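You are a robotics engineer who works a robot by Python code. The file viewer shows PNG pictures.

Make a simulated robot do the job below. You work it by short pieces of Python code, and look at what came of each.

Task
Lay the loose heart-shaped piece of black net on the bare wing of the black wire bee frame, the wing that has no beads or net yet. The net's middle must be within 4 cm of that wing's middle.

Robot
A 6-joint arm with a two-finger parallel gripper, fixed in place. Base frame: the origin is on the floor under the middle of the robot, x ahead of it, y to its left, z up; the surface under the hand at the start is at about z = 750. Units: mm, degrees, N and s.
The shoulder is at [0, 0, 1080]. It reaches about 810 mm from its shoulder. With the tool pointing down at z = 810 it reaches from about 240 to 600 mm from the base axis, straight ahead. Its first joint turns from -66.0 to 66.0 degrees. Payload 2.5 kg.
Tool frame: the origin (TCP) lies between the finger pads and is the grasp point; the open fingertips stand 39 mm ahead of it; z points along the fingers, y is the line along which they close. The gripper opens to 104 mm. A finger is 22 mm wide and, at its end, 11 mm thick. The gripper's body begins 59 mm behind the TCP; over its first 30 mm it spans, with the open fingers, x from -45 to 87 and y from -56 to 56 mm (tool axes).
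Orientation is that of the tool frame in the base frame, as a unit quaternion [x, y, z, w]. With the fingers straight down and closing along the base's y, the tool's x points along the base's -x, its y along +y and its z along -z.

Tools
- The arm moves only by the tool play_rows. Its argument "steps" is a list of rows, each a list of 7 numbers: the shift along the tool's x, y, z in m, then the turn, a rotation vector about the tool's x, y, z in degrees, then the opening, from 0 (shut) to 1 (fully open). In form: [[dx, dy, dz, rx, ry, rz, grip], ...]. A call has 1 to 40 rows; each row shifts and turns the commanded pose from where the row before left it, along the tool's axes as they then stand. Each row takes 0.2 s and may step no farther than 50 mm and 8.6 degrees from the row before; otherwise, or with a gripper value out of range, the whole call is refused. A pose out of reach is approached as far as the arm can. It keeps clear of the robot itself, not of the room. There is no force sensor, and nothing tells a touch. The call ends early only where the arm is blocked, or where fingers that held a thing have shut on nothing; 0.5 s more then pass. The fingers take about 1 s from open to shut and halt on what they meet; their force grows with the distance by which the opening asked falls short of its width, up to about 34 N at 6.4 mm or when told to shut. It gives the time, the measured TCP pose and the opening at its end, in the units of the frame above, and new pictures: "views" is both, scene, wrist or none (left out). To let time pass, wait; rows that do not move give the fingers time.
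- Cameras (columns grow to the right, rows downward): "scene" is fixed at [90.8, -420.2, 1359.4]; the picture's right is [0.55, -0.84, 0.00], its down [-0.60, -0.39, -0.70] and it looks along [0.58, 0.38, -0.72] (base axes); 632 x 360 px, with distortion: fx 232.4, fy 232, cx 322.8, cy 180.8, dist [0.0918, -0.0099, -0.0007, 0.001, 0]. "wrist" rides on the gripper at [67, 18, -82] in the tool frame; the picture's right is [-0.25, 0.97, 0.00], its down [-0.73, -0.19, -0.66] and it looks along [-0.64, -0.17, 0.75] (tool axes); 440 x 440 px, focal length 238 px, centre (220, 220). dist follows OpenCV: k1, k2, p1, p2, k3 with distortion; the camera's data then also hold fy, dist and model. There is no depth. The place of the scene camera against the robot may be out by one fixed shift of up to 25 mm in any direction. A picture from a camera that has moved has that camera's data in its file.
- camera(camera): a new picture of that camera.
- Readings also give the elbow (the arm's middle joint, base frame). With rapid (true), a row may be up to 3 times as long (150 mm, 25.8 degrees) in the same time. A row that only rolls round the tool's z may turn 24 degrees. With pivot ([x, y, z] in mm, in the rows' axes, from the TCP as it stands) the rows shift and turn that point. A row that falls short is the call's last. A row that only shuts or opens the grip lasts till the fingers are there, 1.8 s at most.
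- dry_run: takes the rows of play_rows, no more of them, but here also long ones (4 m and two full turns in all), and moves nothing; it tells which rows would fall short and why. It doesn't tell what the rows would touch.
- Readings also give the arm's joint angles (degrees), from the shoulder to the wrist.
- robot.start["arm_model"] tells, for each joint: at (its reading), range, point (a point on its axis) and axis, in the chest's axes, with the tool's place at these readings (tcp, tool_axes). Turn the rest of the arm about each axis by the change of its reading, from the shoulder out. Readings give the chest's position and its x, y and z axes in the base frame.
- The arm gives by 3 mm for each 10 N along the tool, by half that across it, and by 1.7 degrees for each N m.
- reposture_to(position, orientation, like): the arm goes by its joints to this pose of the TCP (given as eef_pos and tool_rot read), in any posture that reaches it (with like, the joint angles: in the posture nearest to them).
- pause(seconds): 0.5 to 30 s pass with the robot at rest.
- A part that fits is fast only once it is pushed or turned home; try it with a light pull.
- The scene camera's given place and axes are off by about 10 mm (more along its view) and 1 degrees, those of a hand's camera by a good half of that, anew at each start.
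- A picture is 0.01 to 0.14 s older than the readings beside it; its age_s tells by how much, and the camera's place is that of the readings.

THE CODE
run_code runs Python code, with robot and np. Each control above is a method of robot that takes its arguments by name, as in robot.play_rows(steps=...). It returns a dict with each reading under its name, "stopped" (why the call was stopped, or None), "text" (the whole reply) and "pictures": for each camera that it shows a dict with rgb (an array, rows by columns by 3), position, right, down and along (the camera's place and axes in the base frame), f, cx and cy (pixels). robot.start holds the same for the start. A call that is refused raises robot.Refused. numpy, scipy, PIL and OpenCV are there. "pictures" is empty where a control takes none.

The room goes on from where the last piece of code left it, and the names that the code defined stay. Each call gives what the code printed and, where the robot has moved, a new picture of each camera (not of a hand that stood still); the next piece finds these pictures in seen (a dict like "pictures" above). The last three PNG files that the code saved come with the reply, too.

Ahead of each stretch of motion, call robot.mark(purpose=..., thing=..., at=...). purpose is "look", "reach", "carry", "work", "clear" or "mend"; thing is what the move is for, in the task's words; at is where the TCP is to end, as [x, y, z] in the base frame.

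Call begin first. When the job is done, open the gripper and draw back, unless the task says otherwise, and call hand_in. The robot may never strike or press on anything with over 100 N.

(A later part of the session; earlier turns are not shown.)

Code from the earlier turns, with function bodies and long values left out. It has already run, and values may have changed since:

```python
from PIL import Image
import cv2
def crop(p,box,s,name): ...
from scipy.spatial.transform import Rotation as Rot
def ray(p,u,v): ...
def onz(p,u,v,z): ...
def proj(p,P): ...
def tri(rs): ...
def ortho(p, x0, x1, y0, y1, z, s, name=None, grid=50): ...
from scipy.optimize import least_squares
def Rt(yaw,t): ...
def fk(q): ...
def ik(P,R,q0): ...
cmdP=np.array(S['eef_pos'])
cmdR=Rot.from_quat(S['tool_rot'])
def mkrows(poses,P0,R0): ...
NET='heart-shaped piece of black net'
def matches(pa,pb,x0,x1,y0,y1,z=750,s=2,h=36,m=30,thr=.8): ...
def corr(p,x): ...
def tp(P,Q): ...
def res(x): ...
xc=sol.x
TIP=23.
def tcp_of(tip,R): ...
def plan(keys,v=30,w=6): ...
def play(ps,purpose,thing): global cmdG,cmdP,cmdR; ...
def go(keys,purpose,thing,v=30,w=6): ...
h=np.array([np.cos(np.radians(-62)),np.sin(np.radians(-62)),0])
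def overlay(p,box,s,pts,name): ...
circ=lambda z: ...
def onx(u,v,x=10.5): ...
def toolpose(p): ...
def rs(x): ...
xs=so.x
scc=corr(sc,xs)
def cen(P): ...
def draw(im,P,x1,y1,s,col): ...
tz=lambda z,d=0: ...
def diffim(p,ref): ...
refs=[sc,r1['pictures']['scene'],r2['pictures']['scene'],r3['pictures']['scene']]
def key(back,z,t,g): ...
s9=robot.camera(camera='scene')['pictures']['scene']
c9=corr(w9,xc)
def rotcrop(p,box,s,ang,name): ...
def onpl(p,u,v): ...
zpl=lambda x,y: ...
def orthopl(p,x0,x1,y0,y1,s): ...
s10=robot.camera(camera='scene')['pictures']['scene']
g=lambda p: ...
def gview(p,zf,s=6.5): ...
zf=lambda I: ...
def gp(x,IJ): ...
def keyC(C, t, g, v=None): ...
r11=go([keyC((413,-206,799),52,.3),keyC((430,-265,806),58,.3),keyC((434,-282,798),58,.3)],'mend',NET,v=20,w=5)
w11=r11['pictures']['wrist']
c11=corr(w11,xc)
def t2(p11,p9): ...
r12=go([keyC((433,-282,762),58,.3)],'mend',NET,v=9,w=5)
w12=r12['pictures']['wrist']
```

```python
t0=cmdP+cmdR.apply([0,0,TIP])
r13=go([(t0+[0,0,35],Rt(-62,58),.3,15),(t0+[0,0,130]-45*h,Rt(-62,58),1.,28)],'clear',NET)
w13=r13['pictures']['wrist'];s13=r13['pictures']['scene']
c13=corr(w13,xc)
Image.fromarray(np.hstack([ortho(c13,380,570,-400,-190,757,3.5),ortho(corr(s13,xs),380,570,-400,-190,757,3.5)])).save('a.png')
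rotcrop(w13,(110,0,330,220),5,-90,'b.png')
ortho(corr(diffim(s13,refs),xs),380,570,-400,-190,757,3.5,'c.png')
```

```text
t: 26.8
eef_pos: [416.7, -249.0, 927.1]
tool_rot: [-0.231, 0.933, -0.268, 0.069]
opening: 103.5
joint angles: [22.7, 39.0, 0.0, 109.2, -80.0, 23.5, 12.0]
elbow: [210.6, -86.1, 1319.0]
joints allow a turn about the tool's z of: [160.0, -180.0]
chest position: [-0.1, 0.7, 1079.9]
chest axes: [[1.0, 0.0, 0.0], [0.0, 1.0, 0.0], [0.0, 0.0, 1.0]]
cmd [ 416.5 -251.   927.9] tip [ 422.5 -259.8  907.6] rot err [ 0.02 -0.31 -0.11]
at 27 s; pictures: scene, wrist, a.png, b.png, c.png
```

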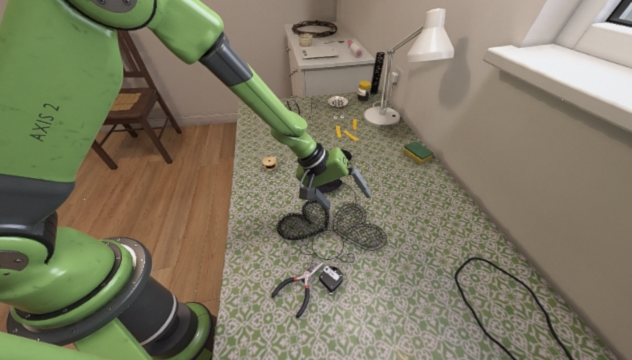

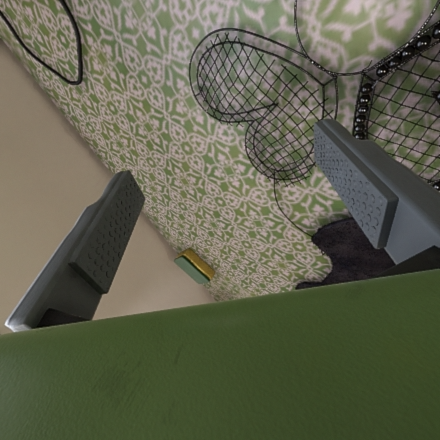

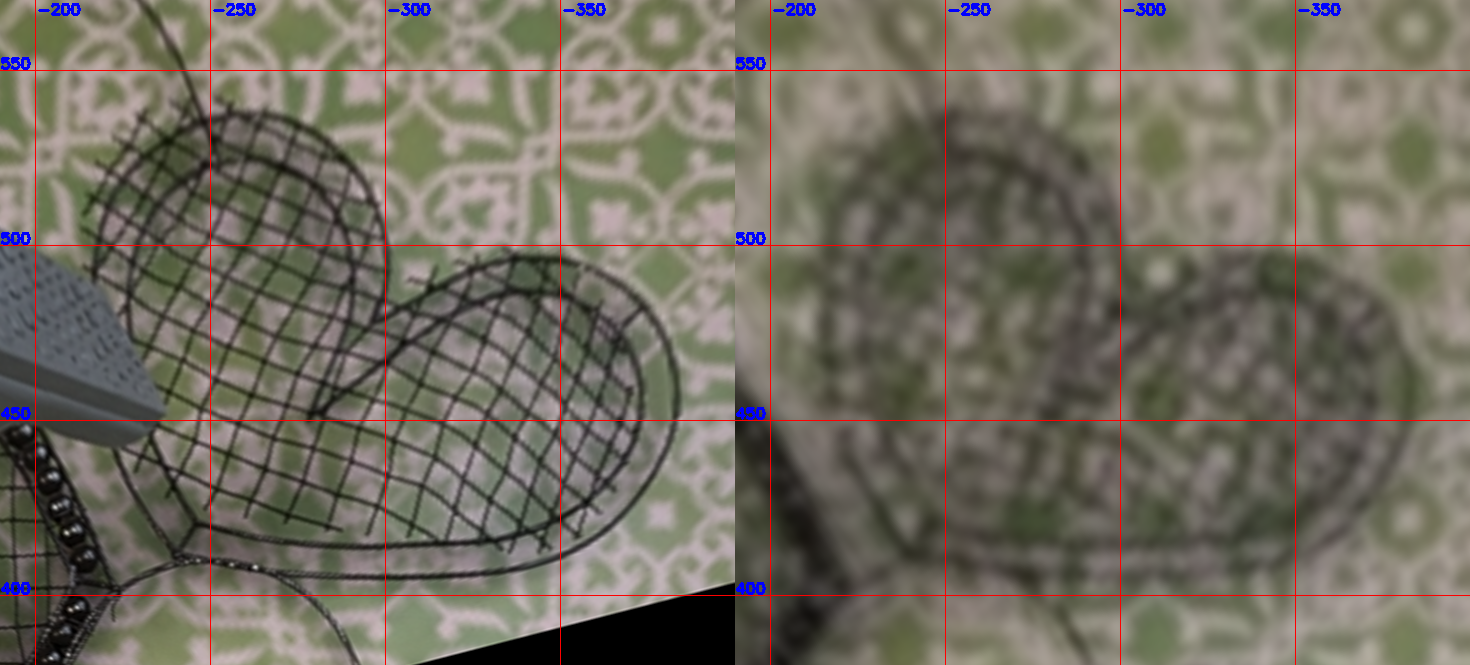

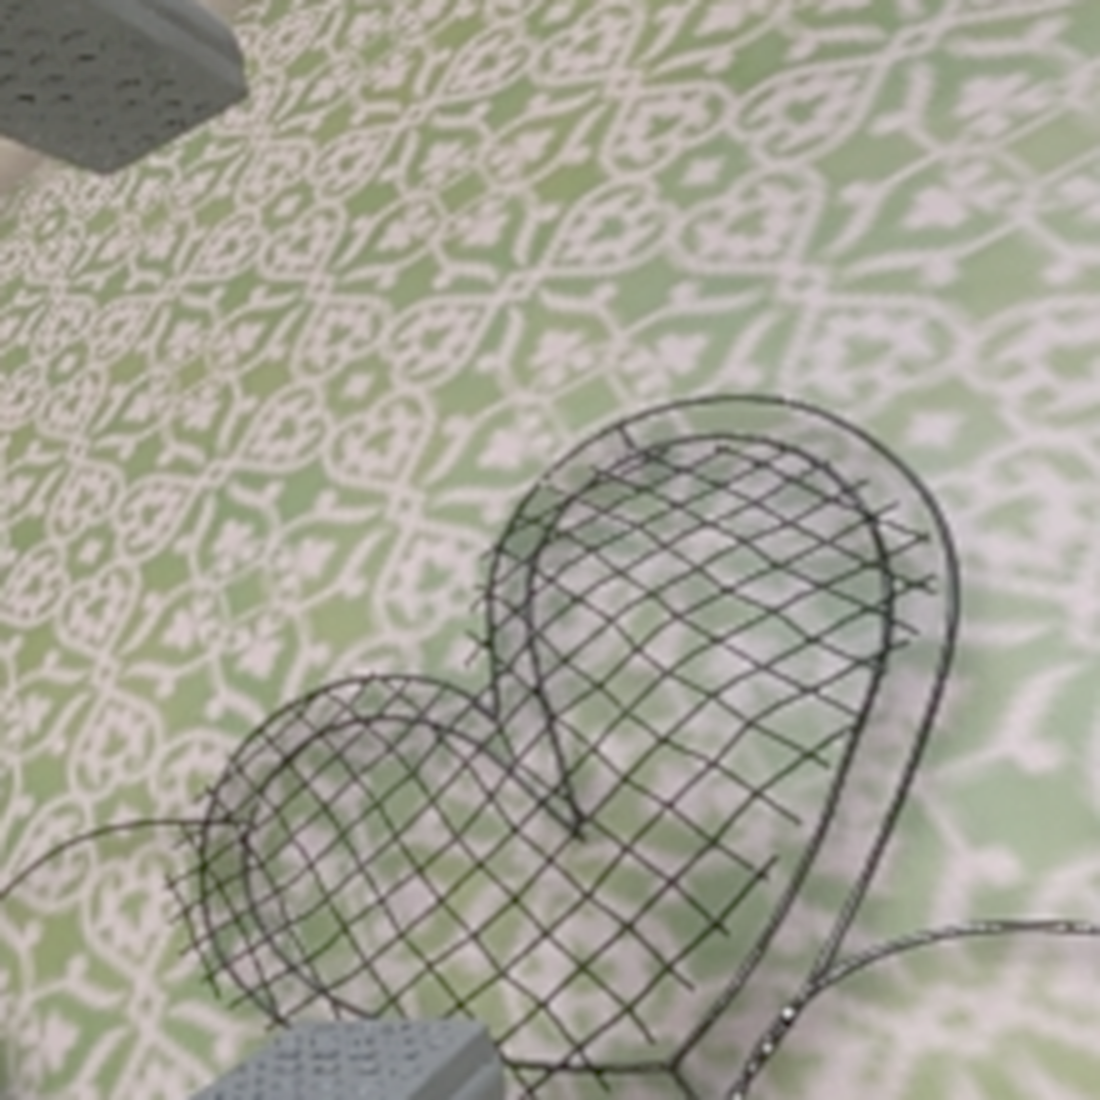

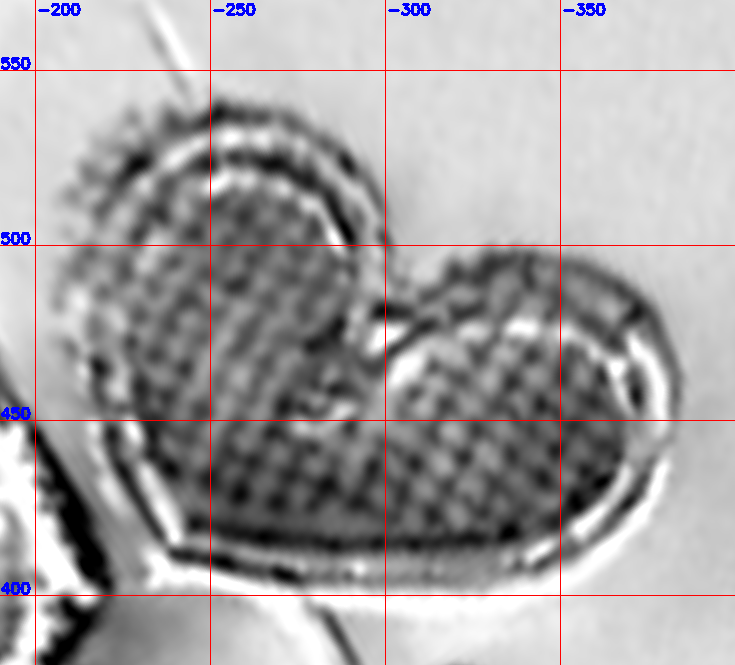

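```python
s13c=corr(s13,xs)
m=matches(c13,s13c,330,620,-480,-180,s=2,h=30,m=24,thr=.55);off=np.median([b-a for _,_,a,b,_ in m],0);print(len(m),off,c13['position'])
c13['position']=c13['position']+off
ortho(c13,390,560,-390,-195,757,6,'a.png',0)
pics=[robot.camera(camera='scene')['pictures']['scene'] for _ in range(4)]
av=dict(s13);av['rgb']=np.mean([p['rgb'] for p in pics],0)
dd=corr(diffim(av,refs),xs)
ortho(dd,390,560,-390,-195,757,6,'b.png',0)
Image.fromarray(np.hstack([ortho(scc,200,800,-420,200,752,1.2),ortho(s13c,200,800,-420,200,752,1.2)])).save('c.png')
```

```text
178 [-0.19989061  1.25002003  0.        ] [ 335.44775021 -227.33352862  993.42301252]
at 27 s; pictures: a.png, b.png, c.png
```

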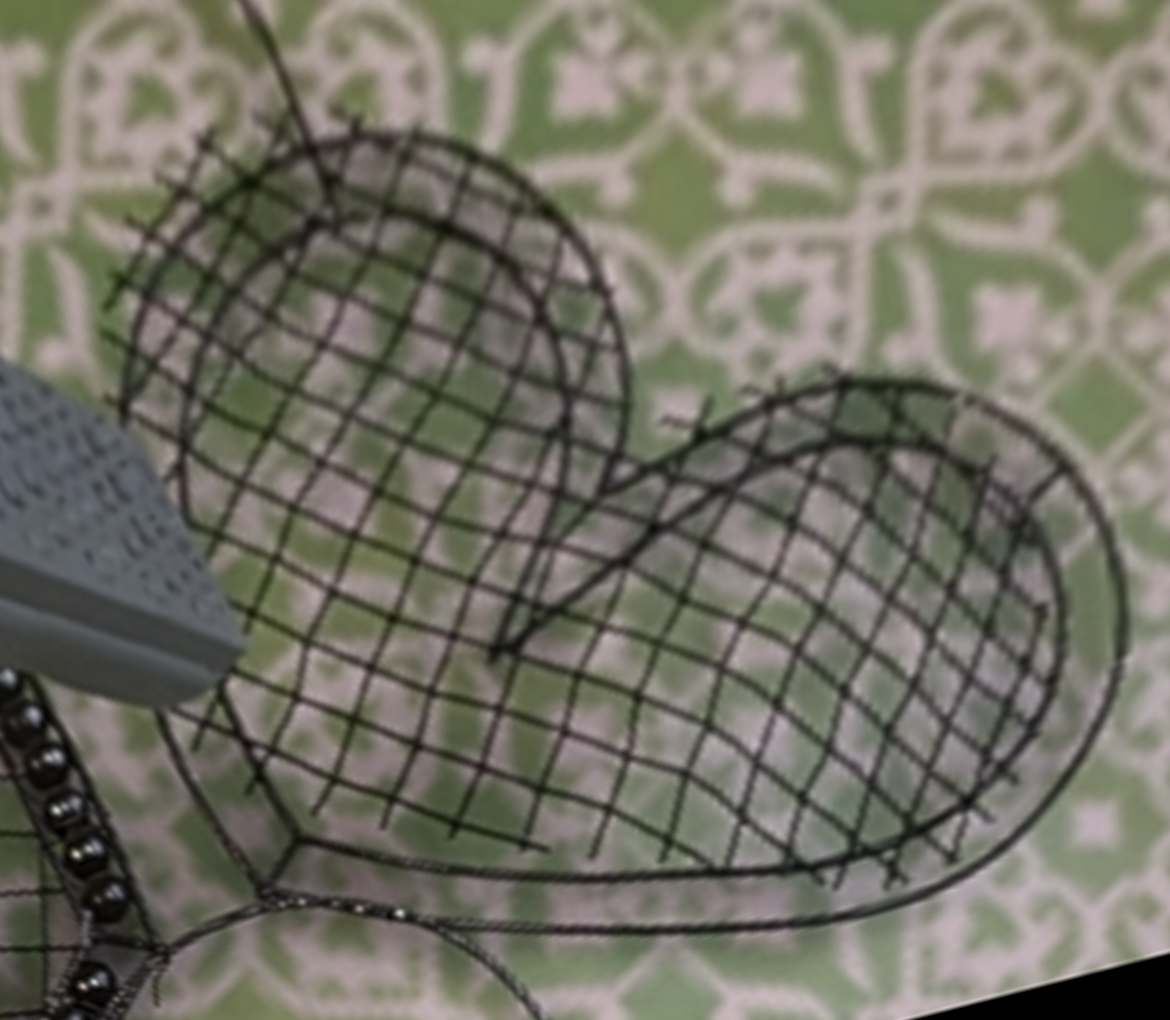

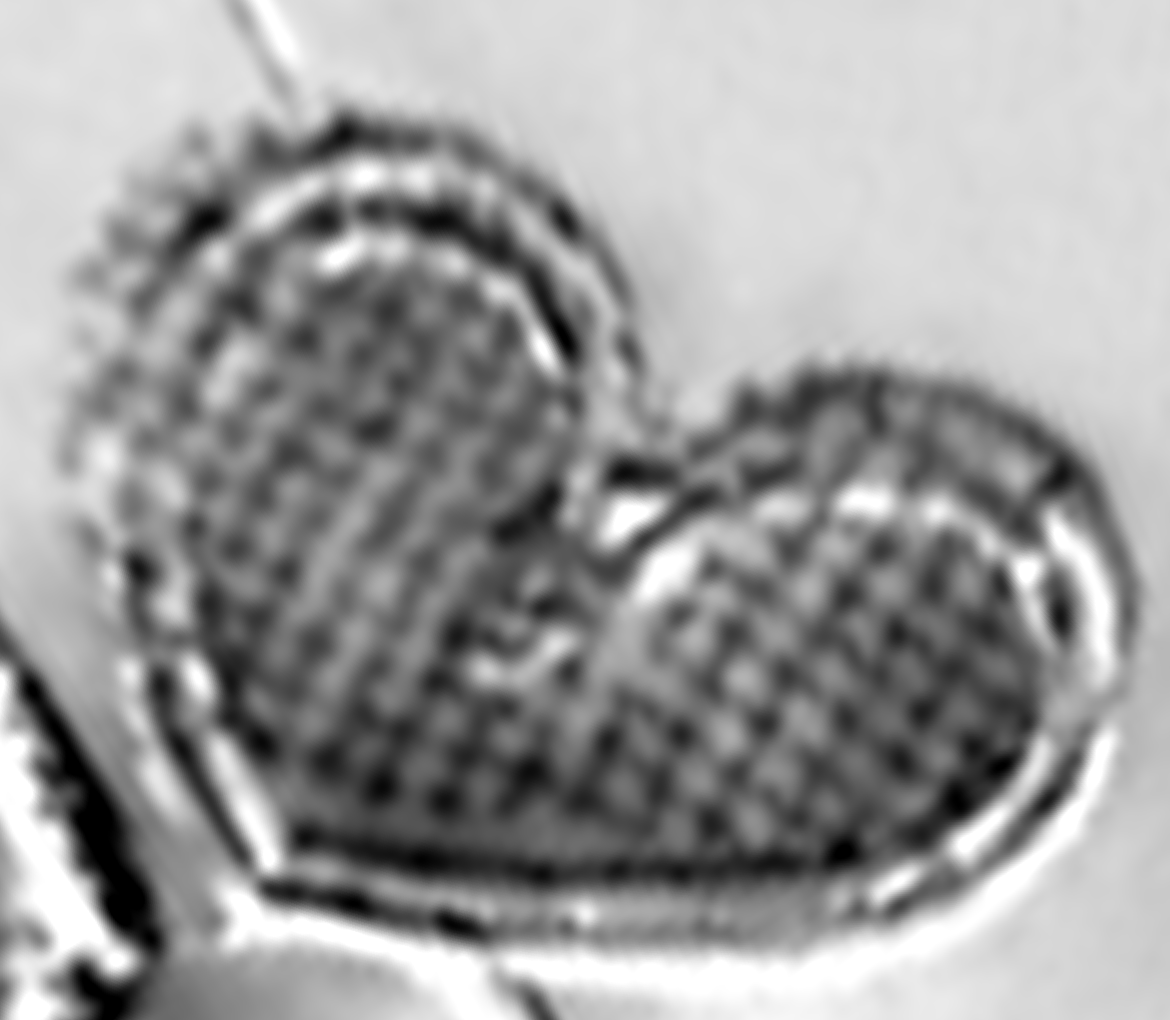

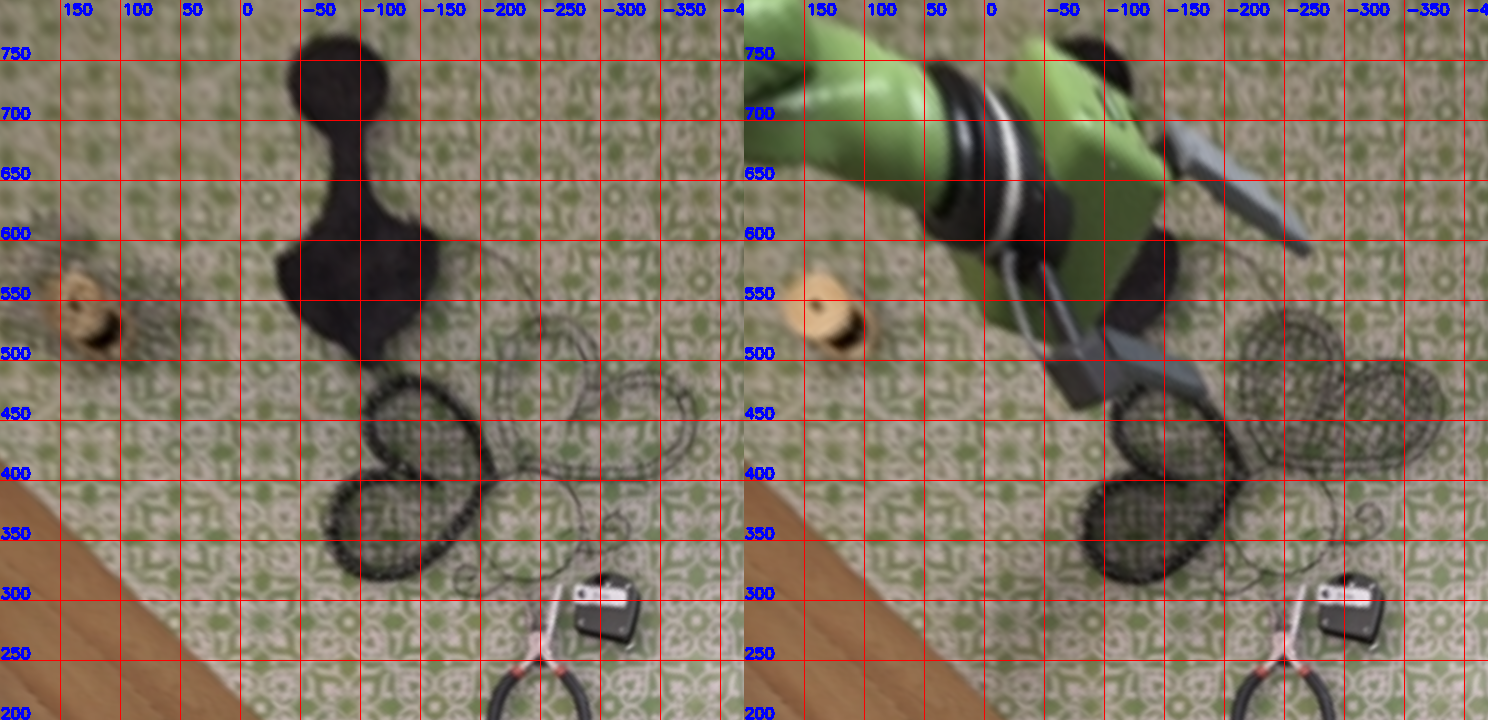

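```python
crop(diffim(av,[s9,s10]),(320,185,395,260),10,'a.png')
old=np.array([[412.9,-283.4,790],[411.7,-289.9,789.4],[428.7,-231.7,785.6],[435.5,-227.7,784.1],[421.6,-239.3,787.6],[472.5,-217.5,779.5]])
for P in old:
    Q=onz(c13,*proj(c13,P+[1,1.4,0]),757);print(P,((-195-Q[1])*6).round(),((560-Q[0])*6).round())
kn={(0,0):(205,728),(1,0):(260,752),(2,0):(335,778),(3,0):(395,800),(4,0):(462,820),(5,0):(528,842),
(1,1):(290,697),(2,1):(355,721),(3,1):(415,745),(4,1):(480,767),(5,1):(545,788),(6,1):(607,808),(7,1):(668,835),
(1,2):(305,643),(2,2):(372,667),(3,2):(432,691),(4,2):(497,714),(5,2):(562,735),(6,2):(625,755),(7,2):(685,772),
(0,3):(275,567),(1,3):(330,592),(2,3):(392,613),(3,3):(453,634),(5,3):(580,675),(6,3):(638,694),(7,3):(708,723),
(0,4):(300,512),(1,4):(355,537),(2,4):(415,560),(3,4):(472,580),(5,4):(600,622),(6,4):(660,645),(7,4):(722,668),
(-1,5):(275,440),(0,5):(330,462),(1,5):(380,490),(2,5):(435,514),(3,5):(495,533),(6,5):(683,600),(7,5):(742,622),
(0,7):(385,370),(1,7):(438,397),(2,7):(490,413),(-1,8):(345,297),(0,8):(403,322),(1,8):(458,343),(0,11):(355,130) }
kn.pop((0,11))
K=np.array(list(kn));XY=np.array(list(kn.values()),float)
UV=proj(c13,np.c_[560-XY[:,1]/6,-195-XY[:,0]/6,757+0*XY[:,0]])
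def gp2(x,K): return Rot.from_rotvec(x[3:6]).apply(np.c_[K[:,1]*9.1,-K[:,0]*9.9-K[:,1]*x[6],0*K[:,0]])+x[:3]
so=least_squares(lambda x:(proj(c13,gp2(x,K))-UV).ravel(),[430,-240,775,0,0,-.2,1]);print(so.x.round(2),np.degrees(so.x[3:6]).round(1),np.abs(so.fun).mean())
print(gp2(so.x,np.array([[0,0],[5,0],[4,5],[1,11]])).round(1))
```

```text
[ 412.9 -283.4  790. ] 577.0 800.0
[ 411.7 -289.9  789.4] 621.0 810.0
[ 428.7 -231.7  785.6] 215.0 704.0
[ 435.5 -227.7  784.1] 188.0 662.0
[ 421.6 -239.3  787.6] 268.0 747.0
[ 472.5 -217.5  779.5] 120.0 432.0
[ 429.1  -229.17  778.73   -0.02    0.09   -0.36    0.38] [ -1.1   5.1 -20.7] 0.7866625580220342
[[ 429.1 -229.2  778.7]
 [ 411.6 -275.5  780.4]
 [ 456.8 -284.1  776.3]
 [ 517.3 -277.8  770.8]]
at 27 s; pictures: a.png
```

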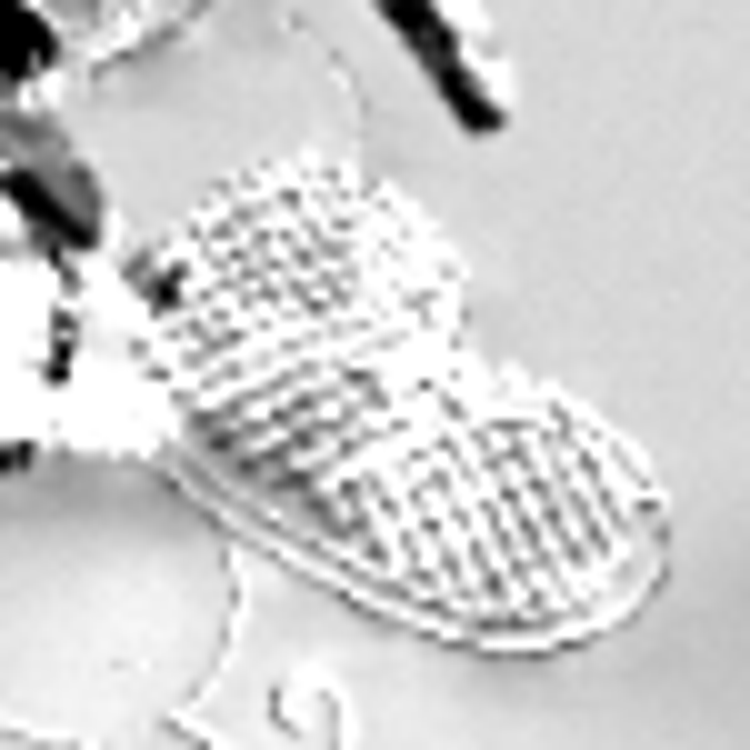

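```python
def hp(p,box,z):
    I=ortho(p,*box,z,2,None,0).mean(2).astype(np.float32);return cv2.GaussianBlur(I,(0,0),2.5)-cv2.GaussianBlur(I,(0,0),7)
for box in[(420,445,-275,-248),(455,495,-272,-238),(420,450,-325,-295),(430,465,-355,-328),(480,510,-270,-240)]:
    zs=np.arange(754,790);cs=[np.corrcoef(hp(c13,box,z).ravel(),hp(dd,box,z).ravel())[0,1] for z in zs]
    print(box,zs[np.argmax(cs)],round(max(cs),2))
back=lambda L,z:np.array([onz(c13,*proj(c13,[560-r/6,-195-c/6,757]),z) for c,r in L])
netL=[(190,745),(130,600),(105,400),(108,290),(160,180),(210,128),(340,110),(420,130),(530,190),(600,290),(615,350),(600,460),(670,420),(780,380),(900,390),(990,465),(1045,600),(1035,735),(955,858),(835,885),(660,860),(525,850),(315,812)]
wingL=[(265,892),(160,720),(122,450),(150,280),(250,175),(380,132),(520,185),(610,300),(628,400),(605,490),(720,425),(870,380),(1000,415),(1090,510),(1126,630),(1085,760),(980,865),(820,920),(600,932),(400,915)]
cn,cw=cen(back(netL,766)),cen(back(wingL,756));print(cn,cw,np.linalg.norm(cn[0]-cw[0]))
```

```text
(420, 445, -275, -248) 759 0.38
(455, 495, -272, -238) 754 0.29
(420, 450, -325, -295) 777 0.35
(430, 465, -355, -328) 766 0.37
(480, 510, -270, -240) 762 0.25
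(array([ 465.1120468 , -282.10973746]), np.float64(62.34376722750936), 12843.826529376442) (array([ 462.88521702, -290.72412645]), np.float64(69.03749427624473), 15515.94333554944) 8.897554071137414
at 27 s; pictures: none, as the robot has not moved
```

Request:
hand_in()

```text
Handed in.
```

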